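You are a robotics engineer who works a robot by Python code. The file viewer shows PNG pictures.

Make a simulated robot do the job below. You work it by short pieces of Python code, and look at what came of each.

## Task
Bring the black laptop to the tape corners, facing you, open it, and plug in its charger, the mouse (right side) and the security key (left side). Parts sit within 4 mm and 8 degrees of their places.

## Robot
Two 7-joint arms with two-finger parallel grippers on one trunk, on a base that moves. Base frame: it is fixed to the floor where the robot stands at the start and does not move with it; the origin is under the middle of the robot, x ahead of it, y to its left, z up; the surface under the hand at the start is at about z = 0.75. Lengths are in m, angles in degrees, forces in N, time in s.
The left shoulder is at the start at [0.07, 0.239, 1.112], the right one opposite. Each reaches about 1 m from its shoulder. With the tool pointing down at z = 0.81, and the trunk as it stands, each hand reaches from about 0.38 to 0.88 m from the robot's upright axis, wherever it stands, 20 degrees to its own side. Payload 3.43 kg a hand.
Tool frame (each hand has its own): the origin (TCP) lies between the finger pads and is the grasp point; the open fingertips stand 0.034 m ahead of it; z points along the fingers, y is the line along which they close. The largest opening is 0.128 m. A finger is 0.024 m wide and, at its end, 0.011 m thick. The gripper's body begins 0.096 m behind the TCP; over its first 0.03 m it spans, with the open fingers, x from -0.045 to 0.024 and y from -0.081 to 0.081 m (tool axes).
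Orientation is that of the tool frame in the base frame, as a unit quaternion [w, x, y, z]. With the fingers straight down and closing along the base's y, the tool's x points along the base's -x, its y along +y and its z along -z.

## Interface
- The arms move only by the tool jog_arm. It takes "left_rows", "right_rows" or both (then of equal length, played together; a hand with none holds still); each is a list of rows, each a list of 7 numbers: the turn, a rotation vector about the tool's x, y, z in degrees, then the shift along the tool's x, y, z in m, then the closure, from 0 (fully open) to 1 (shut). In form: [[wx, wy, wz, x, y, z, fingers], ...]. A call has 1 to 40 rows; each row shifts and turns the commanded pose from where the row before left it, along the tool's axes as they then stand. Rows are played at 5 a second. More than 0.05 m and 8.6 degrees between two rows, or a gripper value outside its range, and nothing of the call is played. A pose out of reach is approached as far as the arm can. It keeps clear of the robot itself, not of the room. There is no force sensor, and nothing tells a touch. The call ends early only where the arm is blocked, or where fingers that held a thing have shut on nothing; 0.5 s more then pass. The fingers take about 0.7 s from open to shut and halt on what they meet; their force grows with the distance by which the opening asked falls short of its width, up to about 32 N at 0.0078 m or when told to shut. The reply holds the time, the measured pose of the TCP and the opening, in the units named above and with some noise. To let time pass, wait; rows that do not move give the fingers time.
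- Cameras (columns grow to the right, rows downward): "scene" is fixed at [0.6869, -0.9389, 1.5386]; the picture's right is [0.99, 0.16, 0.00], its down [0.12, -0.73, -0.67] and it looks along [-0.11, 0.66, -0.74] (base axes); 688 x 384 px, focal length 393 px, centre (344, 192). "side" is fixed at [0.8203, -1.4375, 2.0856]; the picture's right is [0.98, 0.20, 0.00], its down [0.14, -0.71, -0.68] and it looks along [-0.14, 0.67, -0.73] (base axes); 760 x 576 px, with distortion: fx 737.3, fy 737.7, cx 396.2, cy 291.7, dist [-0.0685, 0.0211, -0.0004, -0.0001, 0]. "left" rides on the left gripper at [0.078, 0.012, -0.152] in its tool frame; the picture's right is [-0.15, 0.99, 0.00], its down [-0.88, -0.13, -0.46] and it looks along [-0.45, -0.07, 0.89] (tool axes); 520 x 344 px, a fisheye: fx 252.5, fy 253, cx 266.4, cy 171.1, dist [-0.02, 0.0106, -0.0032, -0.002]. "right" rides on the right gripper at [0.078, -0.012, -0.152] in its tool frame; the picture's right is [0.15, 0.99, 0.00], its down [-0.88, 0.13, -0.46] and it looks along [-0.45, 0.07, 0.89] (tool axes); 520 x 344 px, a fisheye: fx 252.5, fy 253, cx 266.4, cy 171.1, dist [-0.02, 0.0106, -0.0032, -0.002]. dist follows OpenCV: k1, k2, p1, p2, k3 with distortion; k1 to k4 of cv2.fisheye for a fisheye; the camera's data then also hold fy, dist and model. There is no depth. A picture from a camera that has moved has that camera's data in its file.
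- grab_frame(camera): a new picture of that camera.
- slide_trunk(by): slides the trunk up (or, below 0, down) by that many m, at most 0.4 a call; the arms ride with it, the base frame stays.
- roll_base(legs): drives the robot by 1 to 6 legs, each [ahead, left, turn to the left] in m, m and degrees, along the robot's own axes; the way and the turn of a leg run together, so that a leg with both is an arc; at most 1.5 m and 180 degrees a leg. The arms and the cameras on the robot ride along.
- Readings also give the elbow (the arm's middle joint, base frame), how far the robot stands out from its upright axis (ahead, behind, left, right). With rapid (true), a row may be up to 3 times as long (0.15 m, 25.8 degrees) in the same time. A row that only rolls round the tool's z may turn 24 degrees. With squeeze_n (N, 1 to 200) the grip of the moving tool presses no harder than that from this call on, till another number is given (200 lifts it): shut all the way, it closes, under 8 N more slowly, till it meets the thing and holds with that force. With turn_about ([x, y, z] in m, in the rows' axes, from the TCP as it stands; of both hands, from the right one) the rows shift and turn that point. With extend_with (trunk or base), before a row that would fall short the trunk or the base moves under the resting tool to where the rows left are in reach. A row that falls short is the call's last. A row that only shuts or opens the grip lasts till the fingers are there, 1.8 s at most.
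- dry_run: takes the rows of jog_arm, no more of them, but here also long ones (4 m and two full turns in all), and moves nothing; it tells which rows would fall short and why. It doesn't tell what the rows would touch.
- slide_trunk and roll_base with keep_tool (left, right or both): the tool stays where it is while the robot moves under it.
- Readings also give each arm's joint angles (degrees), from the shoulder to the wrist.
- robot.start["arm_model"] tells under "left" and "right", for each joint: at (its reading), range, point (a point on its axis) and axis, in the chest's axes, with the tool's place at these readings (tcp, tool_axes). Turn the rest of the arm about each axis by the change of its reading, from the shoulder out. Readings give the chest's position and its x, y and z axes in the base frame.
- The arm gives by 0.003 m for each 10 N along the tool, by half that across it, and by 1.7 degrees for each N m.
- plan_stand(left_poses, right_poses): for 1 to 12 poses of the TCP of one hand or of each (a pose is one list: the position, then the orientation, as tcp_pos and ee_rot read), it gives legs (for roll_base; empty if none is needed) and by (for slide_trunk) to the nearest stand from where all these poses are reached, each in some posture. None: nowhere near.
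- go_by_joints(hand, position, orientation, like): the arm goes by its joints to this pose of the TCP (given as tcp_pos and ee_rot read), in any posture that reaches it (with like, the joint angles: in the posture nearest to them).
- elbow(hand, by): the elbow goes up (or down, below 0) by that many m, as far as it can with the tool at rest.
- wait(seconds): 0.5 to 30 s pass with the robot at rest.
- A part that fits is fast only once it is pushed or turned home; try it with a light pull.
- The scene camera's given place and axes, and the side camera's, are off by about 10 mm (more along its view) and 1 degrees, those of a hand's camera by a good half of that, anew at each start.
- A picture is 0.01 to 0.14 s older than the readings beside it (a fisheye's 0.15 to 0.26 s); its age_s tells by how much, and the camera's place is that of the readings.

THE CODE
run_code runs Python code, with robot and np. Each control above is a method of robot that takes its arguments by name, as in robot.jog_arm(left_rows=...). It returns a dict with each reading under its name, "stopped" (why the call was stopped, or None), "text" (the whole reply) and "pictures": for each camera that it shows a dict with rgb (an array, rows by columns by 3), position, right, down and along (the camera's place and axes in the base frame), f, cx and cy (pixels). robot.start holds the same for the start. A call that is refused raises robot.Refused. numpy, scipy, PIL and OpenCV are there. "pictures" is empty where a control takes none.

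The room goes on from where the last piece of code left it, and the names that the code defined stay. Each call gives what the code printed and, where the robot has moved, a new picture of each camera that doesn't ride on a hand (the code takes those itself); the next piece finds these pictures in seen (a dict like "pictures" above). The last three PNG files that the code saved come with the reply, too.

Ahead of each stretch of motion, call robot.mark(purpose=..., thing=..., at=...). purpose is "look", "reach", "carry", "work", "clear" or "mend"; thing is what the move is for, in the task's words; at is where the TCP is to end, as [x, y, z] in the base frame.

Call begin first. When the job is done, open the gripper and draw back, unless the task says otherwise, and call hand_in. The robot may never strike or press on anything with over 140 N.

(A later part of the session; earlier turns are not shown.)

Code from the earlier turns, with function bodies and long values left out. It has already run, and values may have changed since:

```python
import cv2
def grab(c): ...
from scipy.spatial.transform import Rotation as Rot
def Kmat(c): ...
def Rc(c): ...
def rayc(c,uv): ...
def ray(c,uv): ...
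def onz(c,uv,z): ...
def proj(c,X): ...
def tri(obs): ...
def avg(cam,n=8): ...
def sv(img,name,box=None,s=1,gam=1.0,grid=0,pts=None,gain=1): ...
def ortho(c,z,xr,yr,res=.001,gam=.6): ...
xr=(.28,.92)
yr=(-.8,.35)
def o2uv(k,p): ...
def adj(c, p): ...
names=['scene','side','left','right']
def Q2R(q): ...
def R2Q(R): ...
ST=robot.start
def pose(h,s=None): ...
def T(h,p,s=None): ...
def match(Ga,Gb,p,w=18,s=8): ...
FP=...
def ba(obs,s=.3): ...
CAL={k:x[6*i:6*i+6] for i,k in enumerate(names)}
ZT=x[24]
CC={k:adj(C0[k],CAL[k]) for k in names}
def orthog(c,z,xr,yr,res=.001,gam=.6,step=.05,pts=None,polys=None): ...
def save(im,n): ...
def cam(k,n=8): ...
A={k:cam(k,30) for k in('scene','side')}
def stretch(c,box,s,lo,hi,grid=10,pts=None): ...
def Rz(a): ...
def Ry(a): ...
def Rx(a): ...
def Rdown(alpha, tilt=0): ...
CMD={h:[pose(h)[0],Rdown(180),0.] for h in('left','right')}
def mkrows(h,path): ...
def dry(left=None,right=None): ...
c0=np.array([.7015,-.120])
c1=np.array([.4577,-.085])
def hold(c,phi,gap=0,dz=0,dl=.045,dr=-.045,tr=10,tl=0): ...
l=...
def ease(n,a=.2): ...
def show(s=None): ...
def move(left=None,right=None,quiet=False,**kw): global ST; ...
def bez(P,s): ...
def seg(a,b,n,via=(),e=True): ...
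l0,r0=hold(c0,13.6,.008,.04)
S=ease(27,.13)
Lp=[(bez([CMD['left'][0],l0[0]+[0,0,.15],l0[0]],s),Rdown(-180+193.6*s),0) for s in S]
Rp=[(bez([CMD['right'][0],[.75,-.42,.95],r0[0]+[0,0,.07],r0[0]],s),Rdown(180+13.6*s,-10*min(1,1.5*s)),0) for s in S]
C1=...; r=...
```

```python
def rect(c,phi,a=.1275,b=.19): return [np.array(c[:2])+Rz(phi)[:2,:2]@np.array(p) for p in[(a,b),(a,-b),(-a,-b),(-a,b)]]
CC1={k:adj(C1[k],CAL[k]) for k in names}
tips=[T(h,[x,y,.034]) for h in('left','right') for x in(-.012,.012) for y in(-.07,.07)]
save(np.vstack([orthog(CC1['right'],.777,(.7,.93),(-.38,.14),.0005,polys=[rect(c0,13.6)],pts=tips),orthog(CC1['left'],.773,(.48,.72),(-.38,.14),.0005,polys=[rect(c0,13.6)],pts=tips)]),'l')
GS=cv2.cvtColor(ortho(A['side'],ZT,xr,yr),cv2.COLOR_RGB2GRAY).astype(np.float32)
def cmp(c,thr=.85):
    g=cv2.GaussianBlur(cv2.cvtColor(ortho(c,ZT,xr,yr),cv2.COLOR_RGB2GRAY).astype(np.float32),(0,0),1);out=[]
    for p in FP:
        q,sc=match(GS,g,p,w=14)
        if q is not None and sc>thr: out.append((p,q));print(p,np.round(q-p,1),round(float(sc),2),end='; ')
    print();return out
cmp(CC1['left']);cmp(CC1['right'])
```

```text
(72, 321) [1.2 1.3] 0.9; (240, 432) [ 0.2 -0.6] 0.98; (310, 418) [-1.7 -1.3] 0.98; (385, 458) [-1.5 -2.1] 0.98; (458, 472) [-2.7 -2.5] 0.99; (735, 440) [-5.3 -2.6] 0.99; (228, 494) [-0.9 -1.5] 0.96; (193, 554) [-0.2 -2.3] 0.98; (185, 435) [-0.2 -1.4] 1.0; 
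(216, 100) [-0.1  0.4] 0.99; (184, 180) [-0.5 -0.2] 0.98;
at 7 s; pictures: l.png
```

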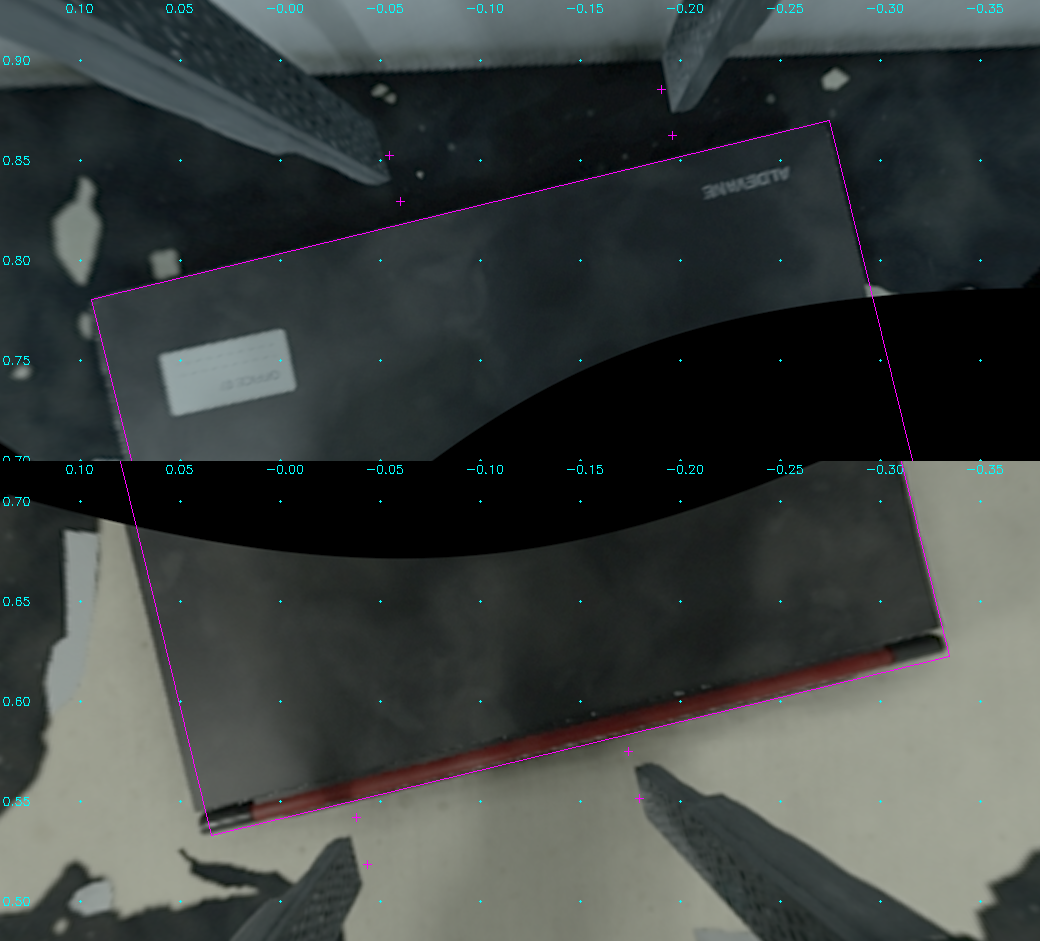

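```python
Lp=[];Rp=[]
for gap,dz in[(.008,.033),(.008,.02),(.008,.008),(.006,.001),(.002,0),(-.001,0),(-.0025,0)]:
    l,r=hold(c0,13.6,gap,dz);Lp.append(l);Rp.append(r)
robot.mark(purpose='reach',thing='black laptop',at=Rp[-1][0].tolist())
move(Lp,Rp)
cm=np.array([.575,-.095]);Lp=[];Rp=[]
for s in ease(26):
    l,r=hold(c0+(cm-c0)*s,13.6-103.6*s,-.0025);Lp.append(l);Rp.append(r)
if not ST['stopped']:
    robot.mark(purpose='carry',thing='black laptop',at=Rp[-1][0].tolist())
    move(Lp,Rp)
C2={k:avg(k) for k in names};S2=ST;CC2={k:adj(C2[k],CAL[k]) for k in names}
save(np.vstack([sv(C2[k],None,None,2,.6) for k in('left','right')]),'l')
save(np.hstack([orthog(CC2[k],.777,(.3,.85),(-.3,.1),.001,polys=[rect(cm,-90)]) for k in('side','left','right')]),'s')
save(np.vstack([sv(C2['scene'],None,(260,150,440,220),6,.45),sv(C2['side'],None,(300,245,500,315),5.4,.45)]),'r')
```

```text
t 8.6 stopped None base [0.0016, -0.0026, -0.0] chest [0.0071, 0.0008, 1.1112]
  left [ 0.5527 -0.1082  0.7924] err mm [-5.1  0.3  1.4] deg [-0.2  1.   0.2] open 0.1279 q [91.5, 1.3, -104.5, 88.6, -87.5, 75.4, 100.5] elb [0.4998, 0.2182, 1.1149]
  right [ 0.8453 -0.1292  0.7927] err mm [ 2.8  3.  -0.2] deg [ 0.4 -0.8  0.3] open 0.1282 q [79.7, 10.5, -77.7, 42.4, -107.8, 78.7, -162.5] elb [0.4893, -0.2858, 1.0395]
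t 14.2 stopped None base [0.0013, -0.0026, -0.0] chest [0.0042, -0.0009, 1.1132]
  left [0.6211 0.0509 0.7918] err mm [1.1 8.9 0.8] deg [ 1.1 -0.2  1.9] open 0.1279 q [92.8, 18.5, -107.0, 91.5, -88.3, 74.7, -15.7] elb [0.486, 0.3468, 1.123]
  right [ 0.525  -0.2343  0.7953] err mm [-5.  -5.1  2.4] deg [-1.1  0.6  1.8] open 0.1281 q [74.3, 41.9, -82.9, 116.8, -105.1, 102.8, -18.2] elb [0.3995, -0.5014, 1.0251]
at 14 s; pictures: scene, side, l.png, s.png, r.png
```

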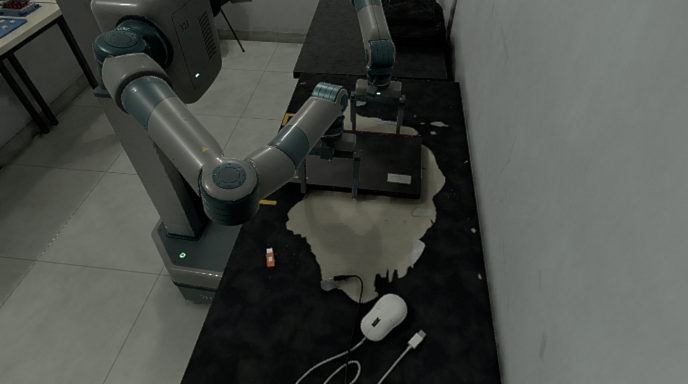

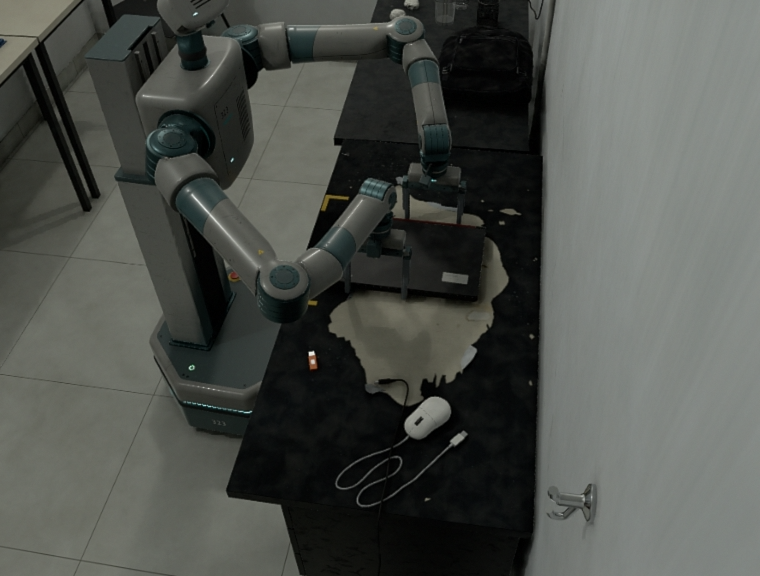

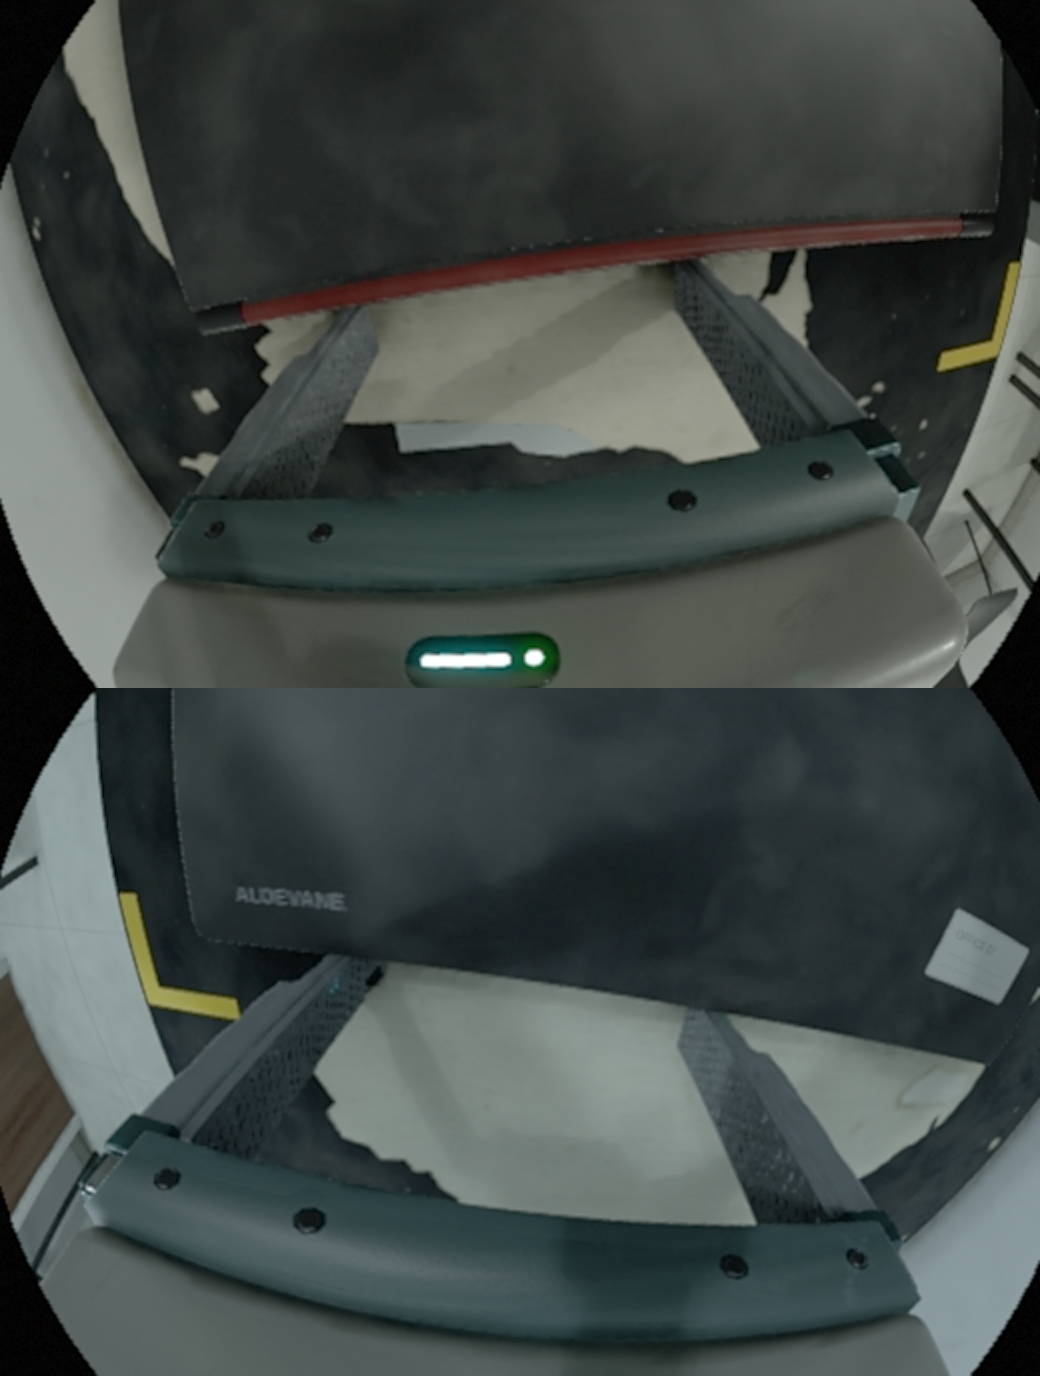

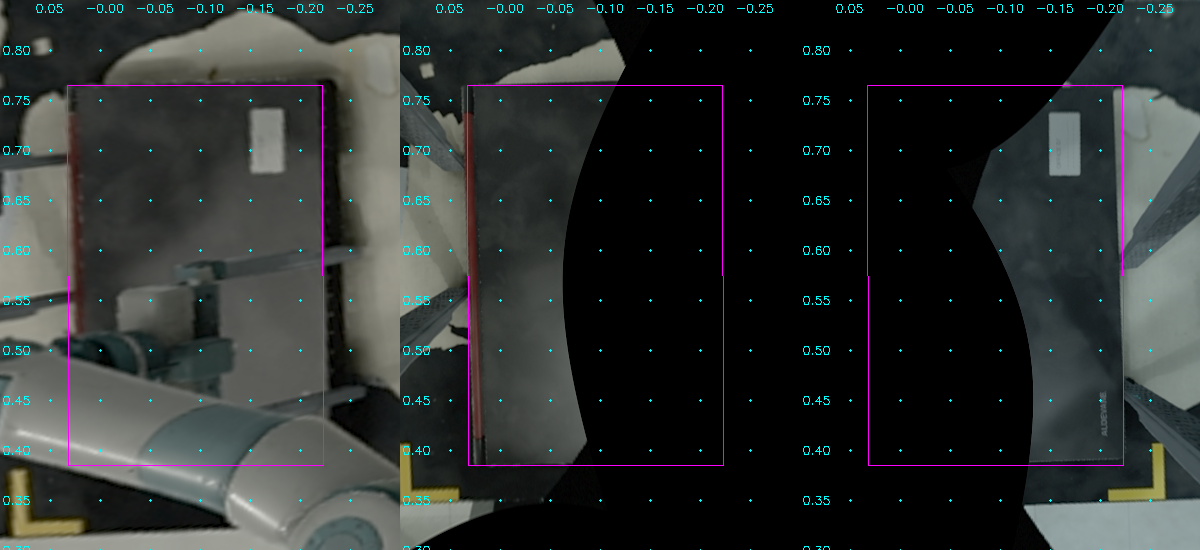

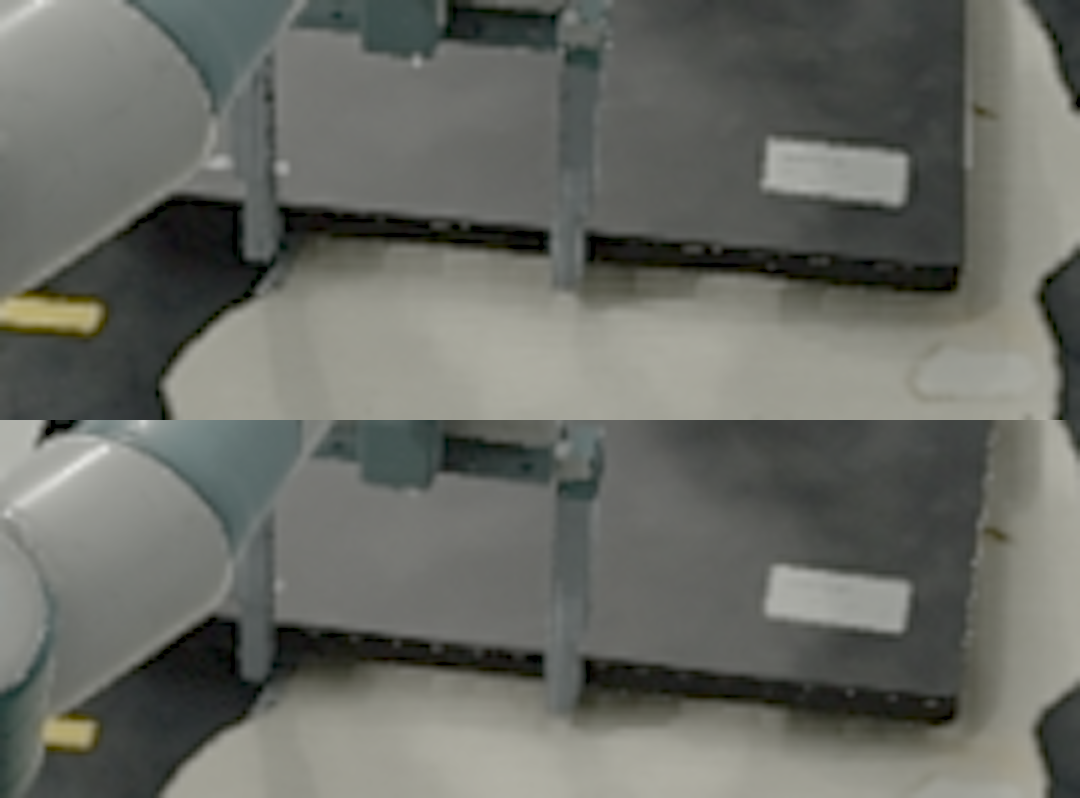

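```python
c2=np.array([.478,-.0843]);Lp=[];Rp=[]
for s in ease(22):
    l,r=hold(cm+(c2-cm)*np.array([s**1.5,s]),-90-89*s,-.0025+.001*s);Lp.append(l);Rp.append(r)
r=dry(Lp,Rp)
if 'every row' in r['text']:
    robot.mark(purpose='carry',thing='black laptop',at=Rp[-1][0].tolist())
    move(Lp,Rp)
C3={k:avg(k) for k in names};S3=ST;CC3={k:adj(C3[k],CAL[k]) for k in names}
save(np.vstack([sv(C3[k],None,None,2,.6) for k in('left','right')]),'l')
oo=[orthog(CC3[k],.777,(.28,.65),(-.33,.16),.0007,polys=[rect(c2,-178)]) for k in names]
save(np.vstack([np.hstack(oo[:2]),np.hstack(oo[2:])]),'s')
save(np.vstack([sv(C3['scene'],None,(245,170,385,230),8,.45,10),sv(C3['side'],None,(285,270,425,330),8,.45,10)]),'r')
```

```text
every row is in reach
t 19.2 stopped None base [0.0014, -0.0028, -0.0] chest [0.0054, -0.0021, 1.1123]
  left [ 0.6209 -0.1252  0.792 ] err mm [4.1 1.7 1. ] deg [-0.4 -1.4  2.8] open 0.1279 q [89.5, -2.5, -102.5, 73.2, -88.5, 77.1, -100.4] elb [0.4976, 0.1887, 1.1028]
  right [ 0.336  -0.0382  0.7942] err mm [-6.   3.5  1.3] deg [1.  0.9 2.1] open 0.1282 q [69.5, 20.8, -84.7, 133.1, -95.7, 97.3, 108.3] elb [0.4577, -0.3613, 0.9696]
at 19 s; pictures: scene, side, l.png, s.png, r.png
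```

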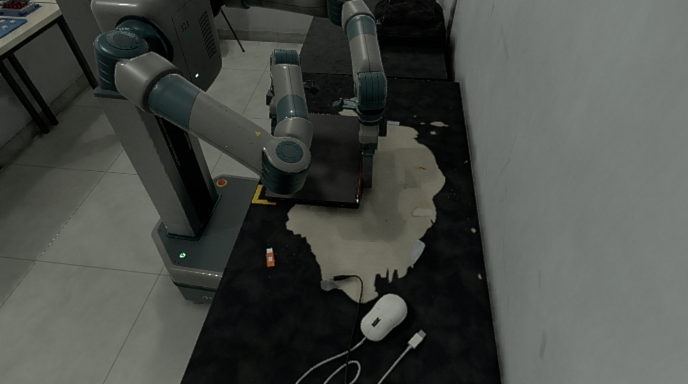

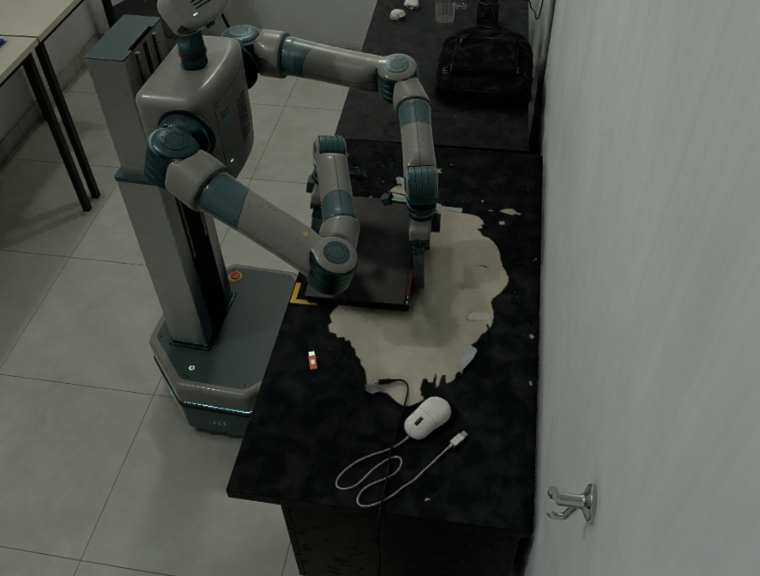

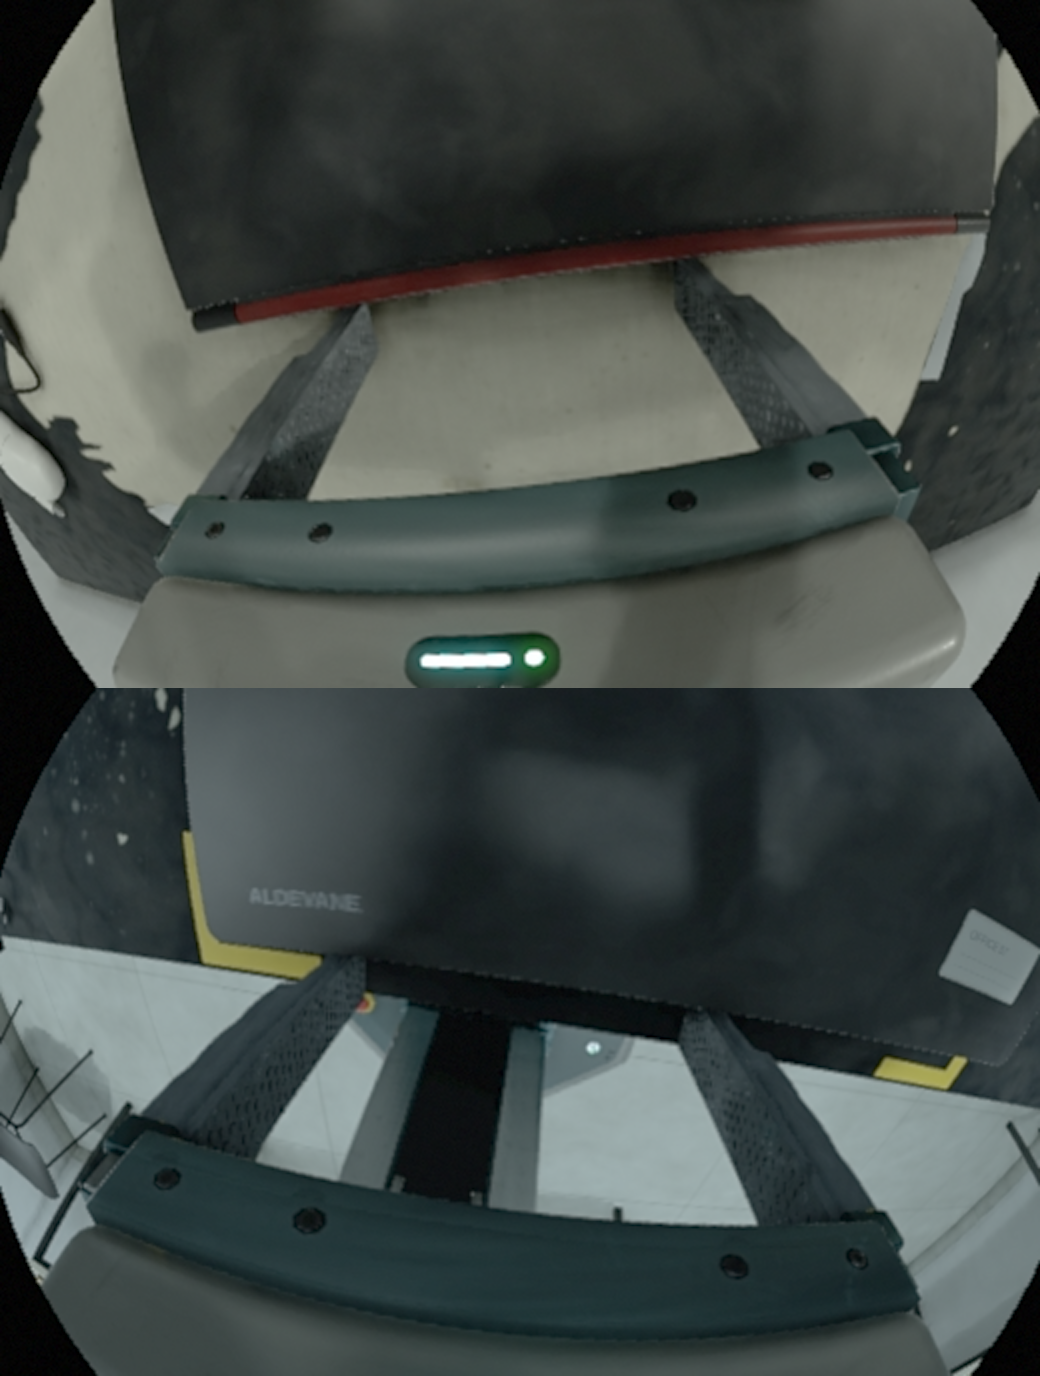

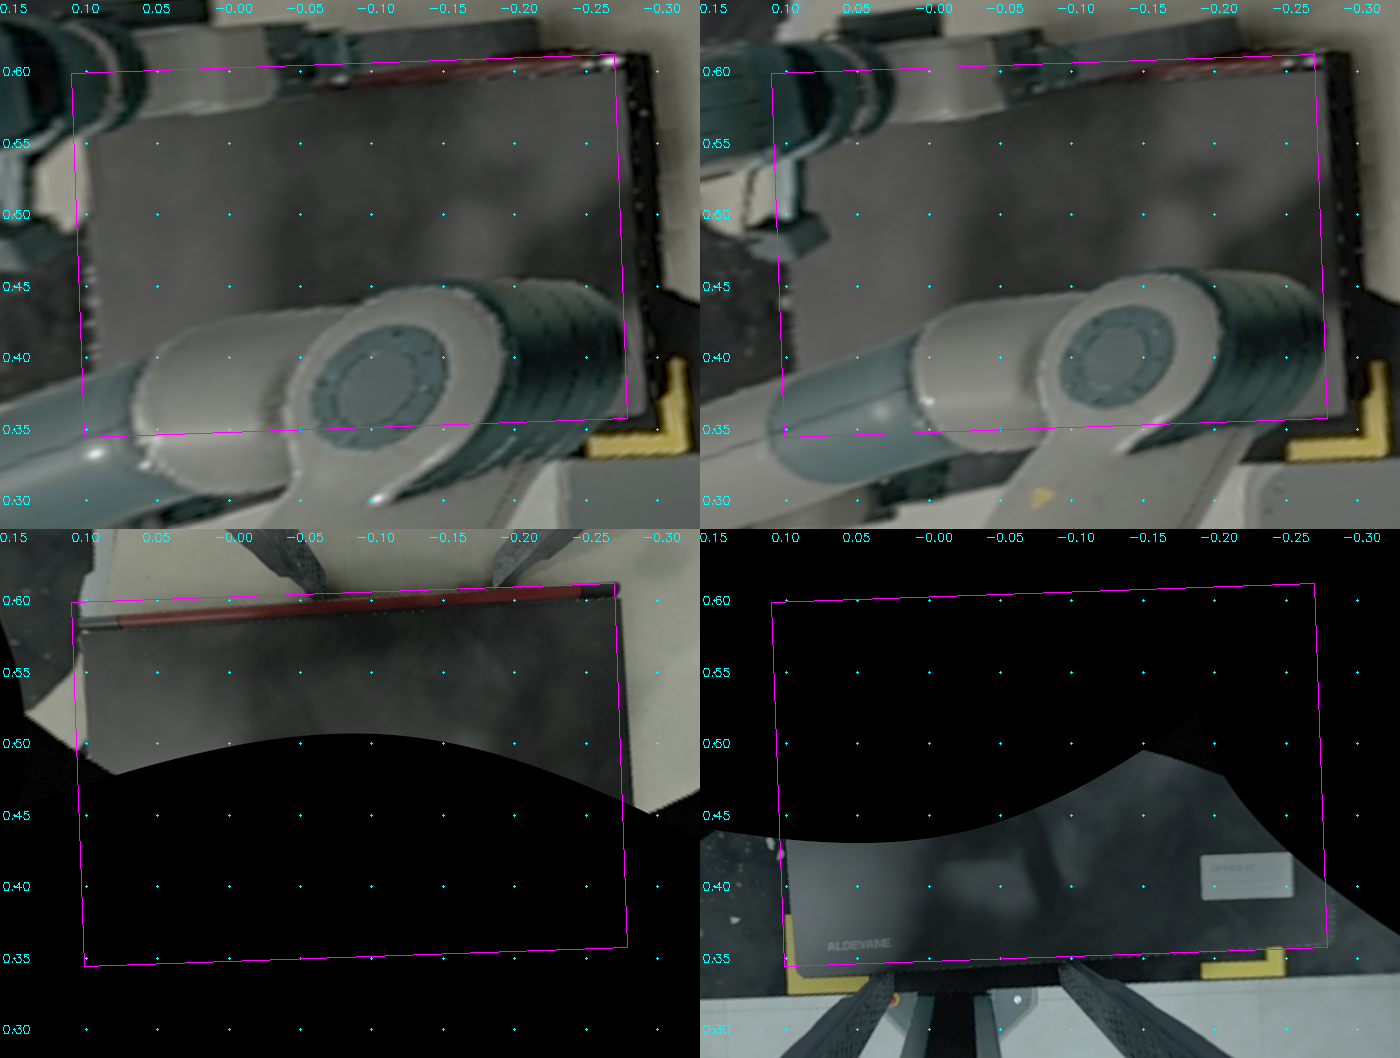

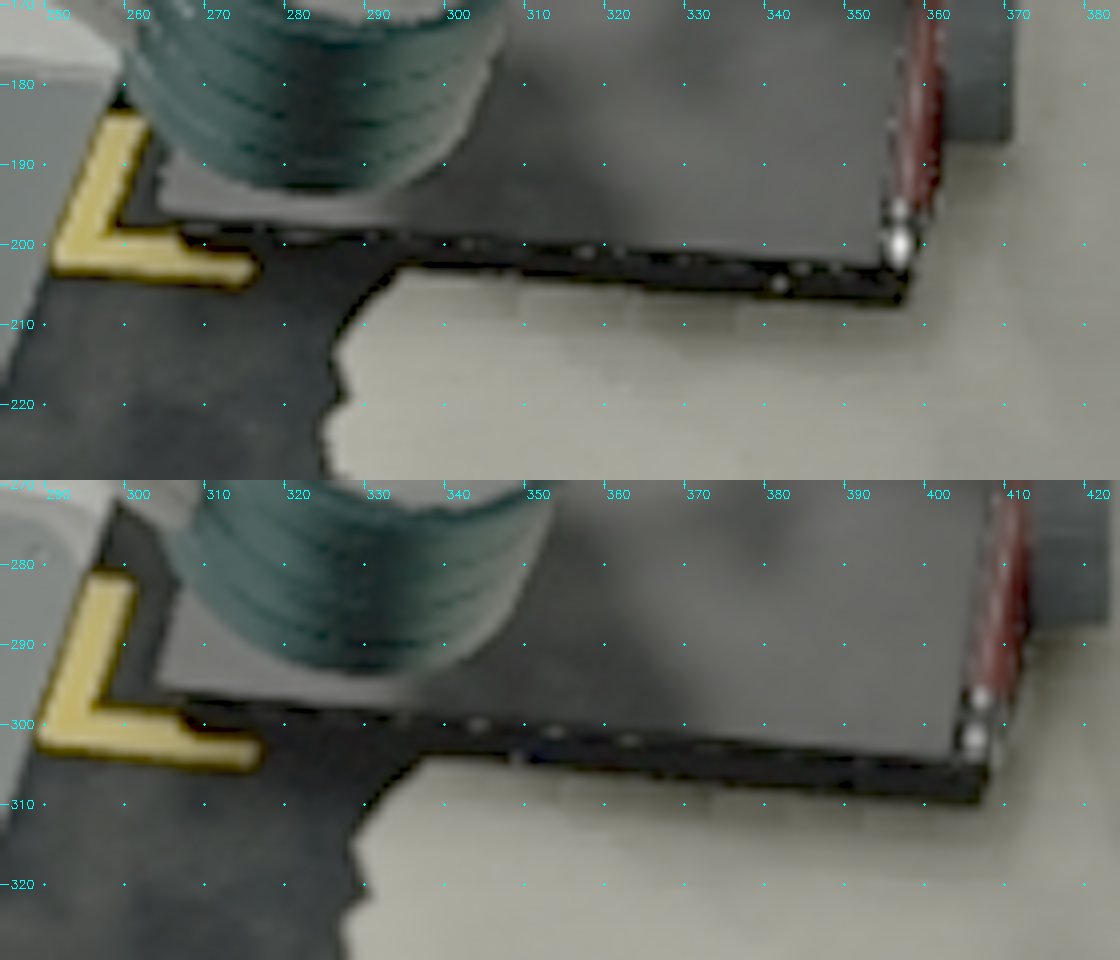

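```python
ct=np.array([.457,-.084]);pt=-177.6
c3=np.array([.4585,-.0772]);Lp=[];Rp=[]
for s in ease(6):
    l,r=hold(c2+(c3-c2)*s,-179+.8*s,-.0015);Lp.append(l);Rp.append(r)
robot.mark(purpose='carry',thing='black laptop',at=Rp[-1][0].tolist())
move(Lp,Rp)
C4={k:avg(k) for k in names};S4=ST;CC4={k:adj(C4[k],CAL[k]) for k in names}
oo=[orthog(CC4[k],.777,(.28,.65),(-.33,.16),.0007,polys=[rect(ct,pt)]) for k in names]
save(np.vstack([np.hstack(oo[:2]),np.hstack(oo[2:])]),'s')
save(np.vstack([orthog(CC4['right'],z,(.28,.45),(-.33,.16),.0004,polys=[rect(ct,pt)]) for z in(.777,ZT)]+[orthog(CC[k],ZT,(.28,.42),(-.33,.16),.0004,polys=[rect(ct,pt)]) for k in['side']]),'l')
save(np.vstack([sv(C4['scene'],None,(245,170,385,230),8,.45,10),sv(C4['side'],None,(285,270,425,330),8,.45,10)]),'r')
```

```text
t 21.0 stopped None base [0.0013, -0.0027, -0.0] chest [0.0054, -0.0016, 1.1116]
  left [ 0.6033 -0.1149  0.7936] err mm [5.5 2.9 2.6] deg [-0.3 -1.4  0.8] open 0.1278 q [90.0, -0.6, -102.7, 78.8, -89.1, 76.9, -98.1] elb [0.4982, 0.2034, 1.1042]
  right [ 0.3191 -0.0336  0.7942] err mm [-2.8  2.9  1.3] deg [0.1 0.3 0.2] open 0.1282 q [69.2, 18.9, -85.4, 135.1, -96.4, 98.3, 113.5] elb [0.4589, -0.3465, 0.9665]
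at 21 s; pictures: scene, side, s.png, l.png, r.png
```

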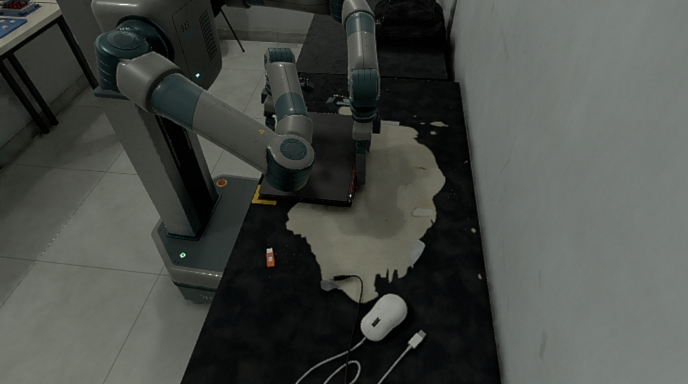

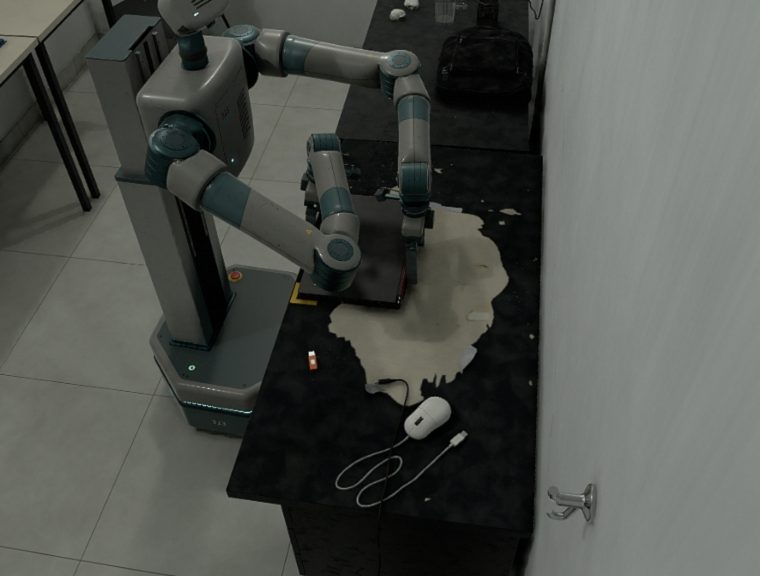

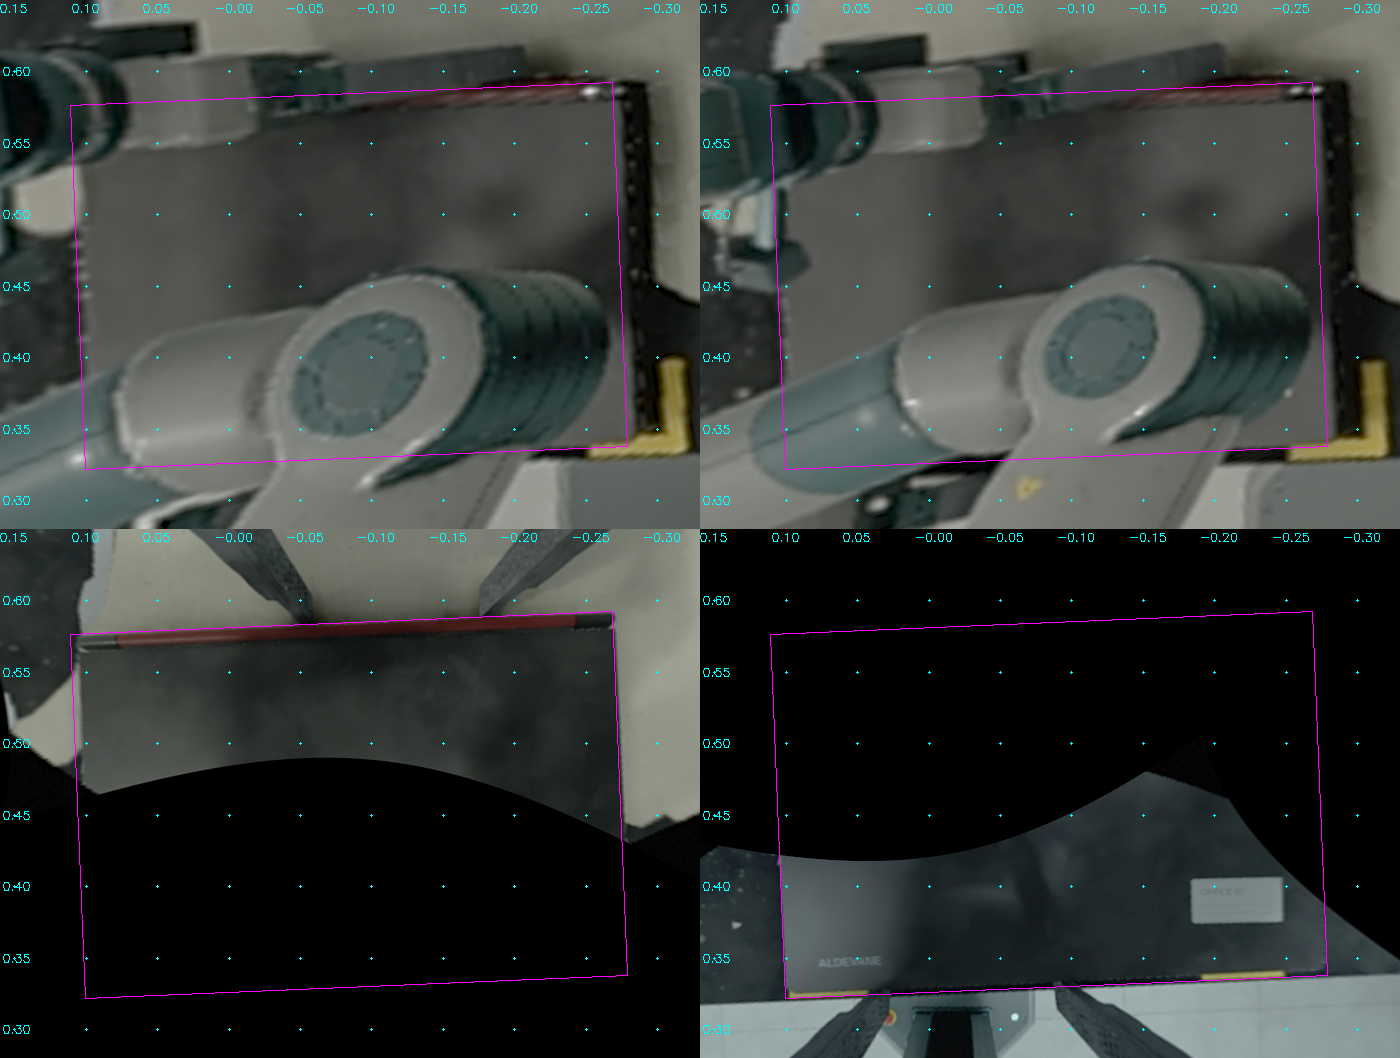

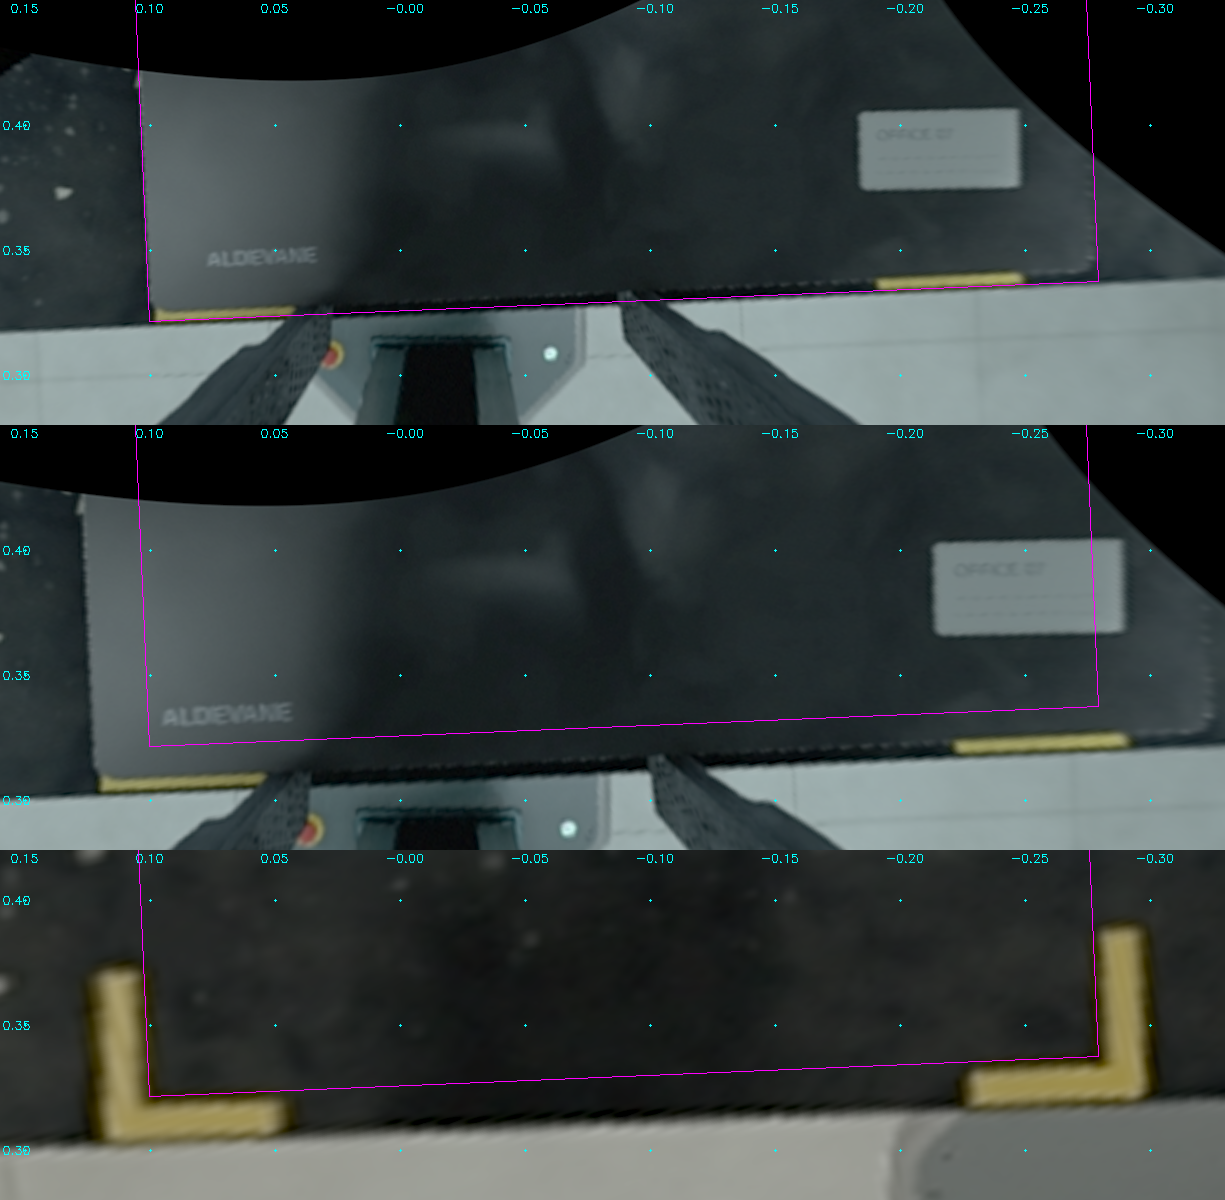

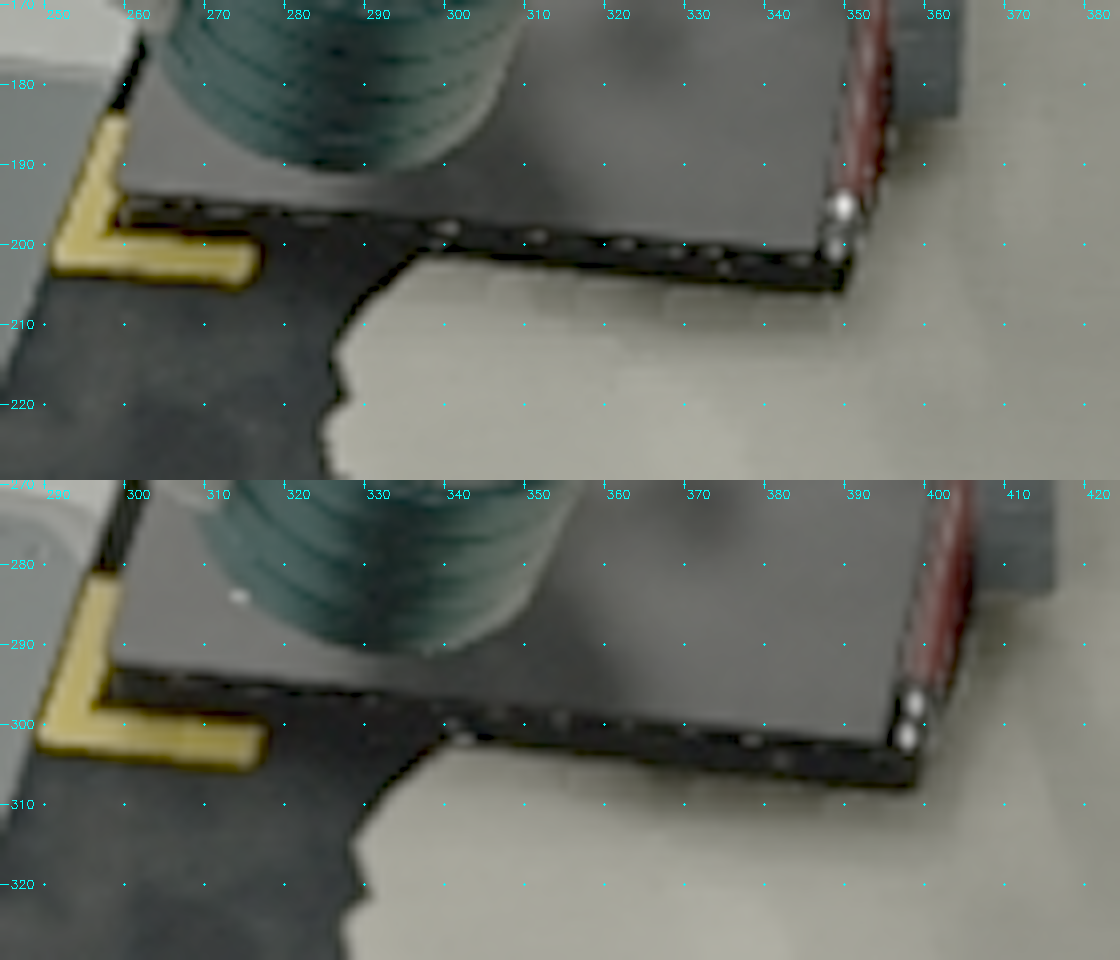

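```python
c4=c3+[.001,.0052];Lp=[];Rp=[]
for s in ease(3):
    l,r=hold(c3+(c4-c3)*s,-178.2+.3*s,-.0015);Lp.append(l);Rp.append(r)
robot.mark(purpose='carry',thing='black laptop',at=Rp[-1][0].tolist())
move(Lp,Rp)
C5={k:avg(k) for k in names};S5=ST;CC5={k:adj(C5[k],CAL[k]) for k in names}
oo=[orthog(CC5[k],.776,(.28,.65),(-.33,.16),.0007,polys=[rect(ct,pt)]) for k in names]
save(np.vstack([np.hstack(oo[:2]),np.hstack(oo[2:])]),'s')
save(np.vstack([orthog(CC5['right'],z,(.28,.45),(-.33,.16),.0004,polys=[rect(ct,pt)]) for z in(.776,ZT)]),'l')
```

```text
t 22.1 stopped None base [0.0014, -0.0028, -0.0] chest [0.0058, -0.0008, 1.1127]
  left [ 0.602  -0.1117  0.7936] err mm [2.9 0.2 2.6] deg [-0.3 -1.2  0.3] open 0.1279 q [90.0, 0.0, -102.7, 79.4, -89.1, 76.8, -98.2] elb [0.498, 0.2088, 1.1064]
  right [ 0.3195 -0.0312  0.7942] err mm [-3.2  0.8  1.3] deg [0.2 0.2 0.2] open 0.1276 q [69.2, 18.4, -85.4, 134.8, -96.5, 98.3, 113.2] elb [0.4616, -0.3427, 0.9679]
at 22 s; pictures: scene, side, s.png, l.png
```

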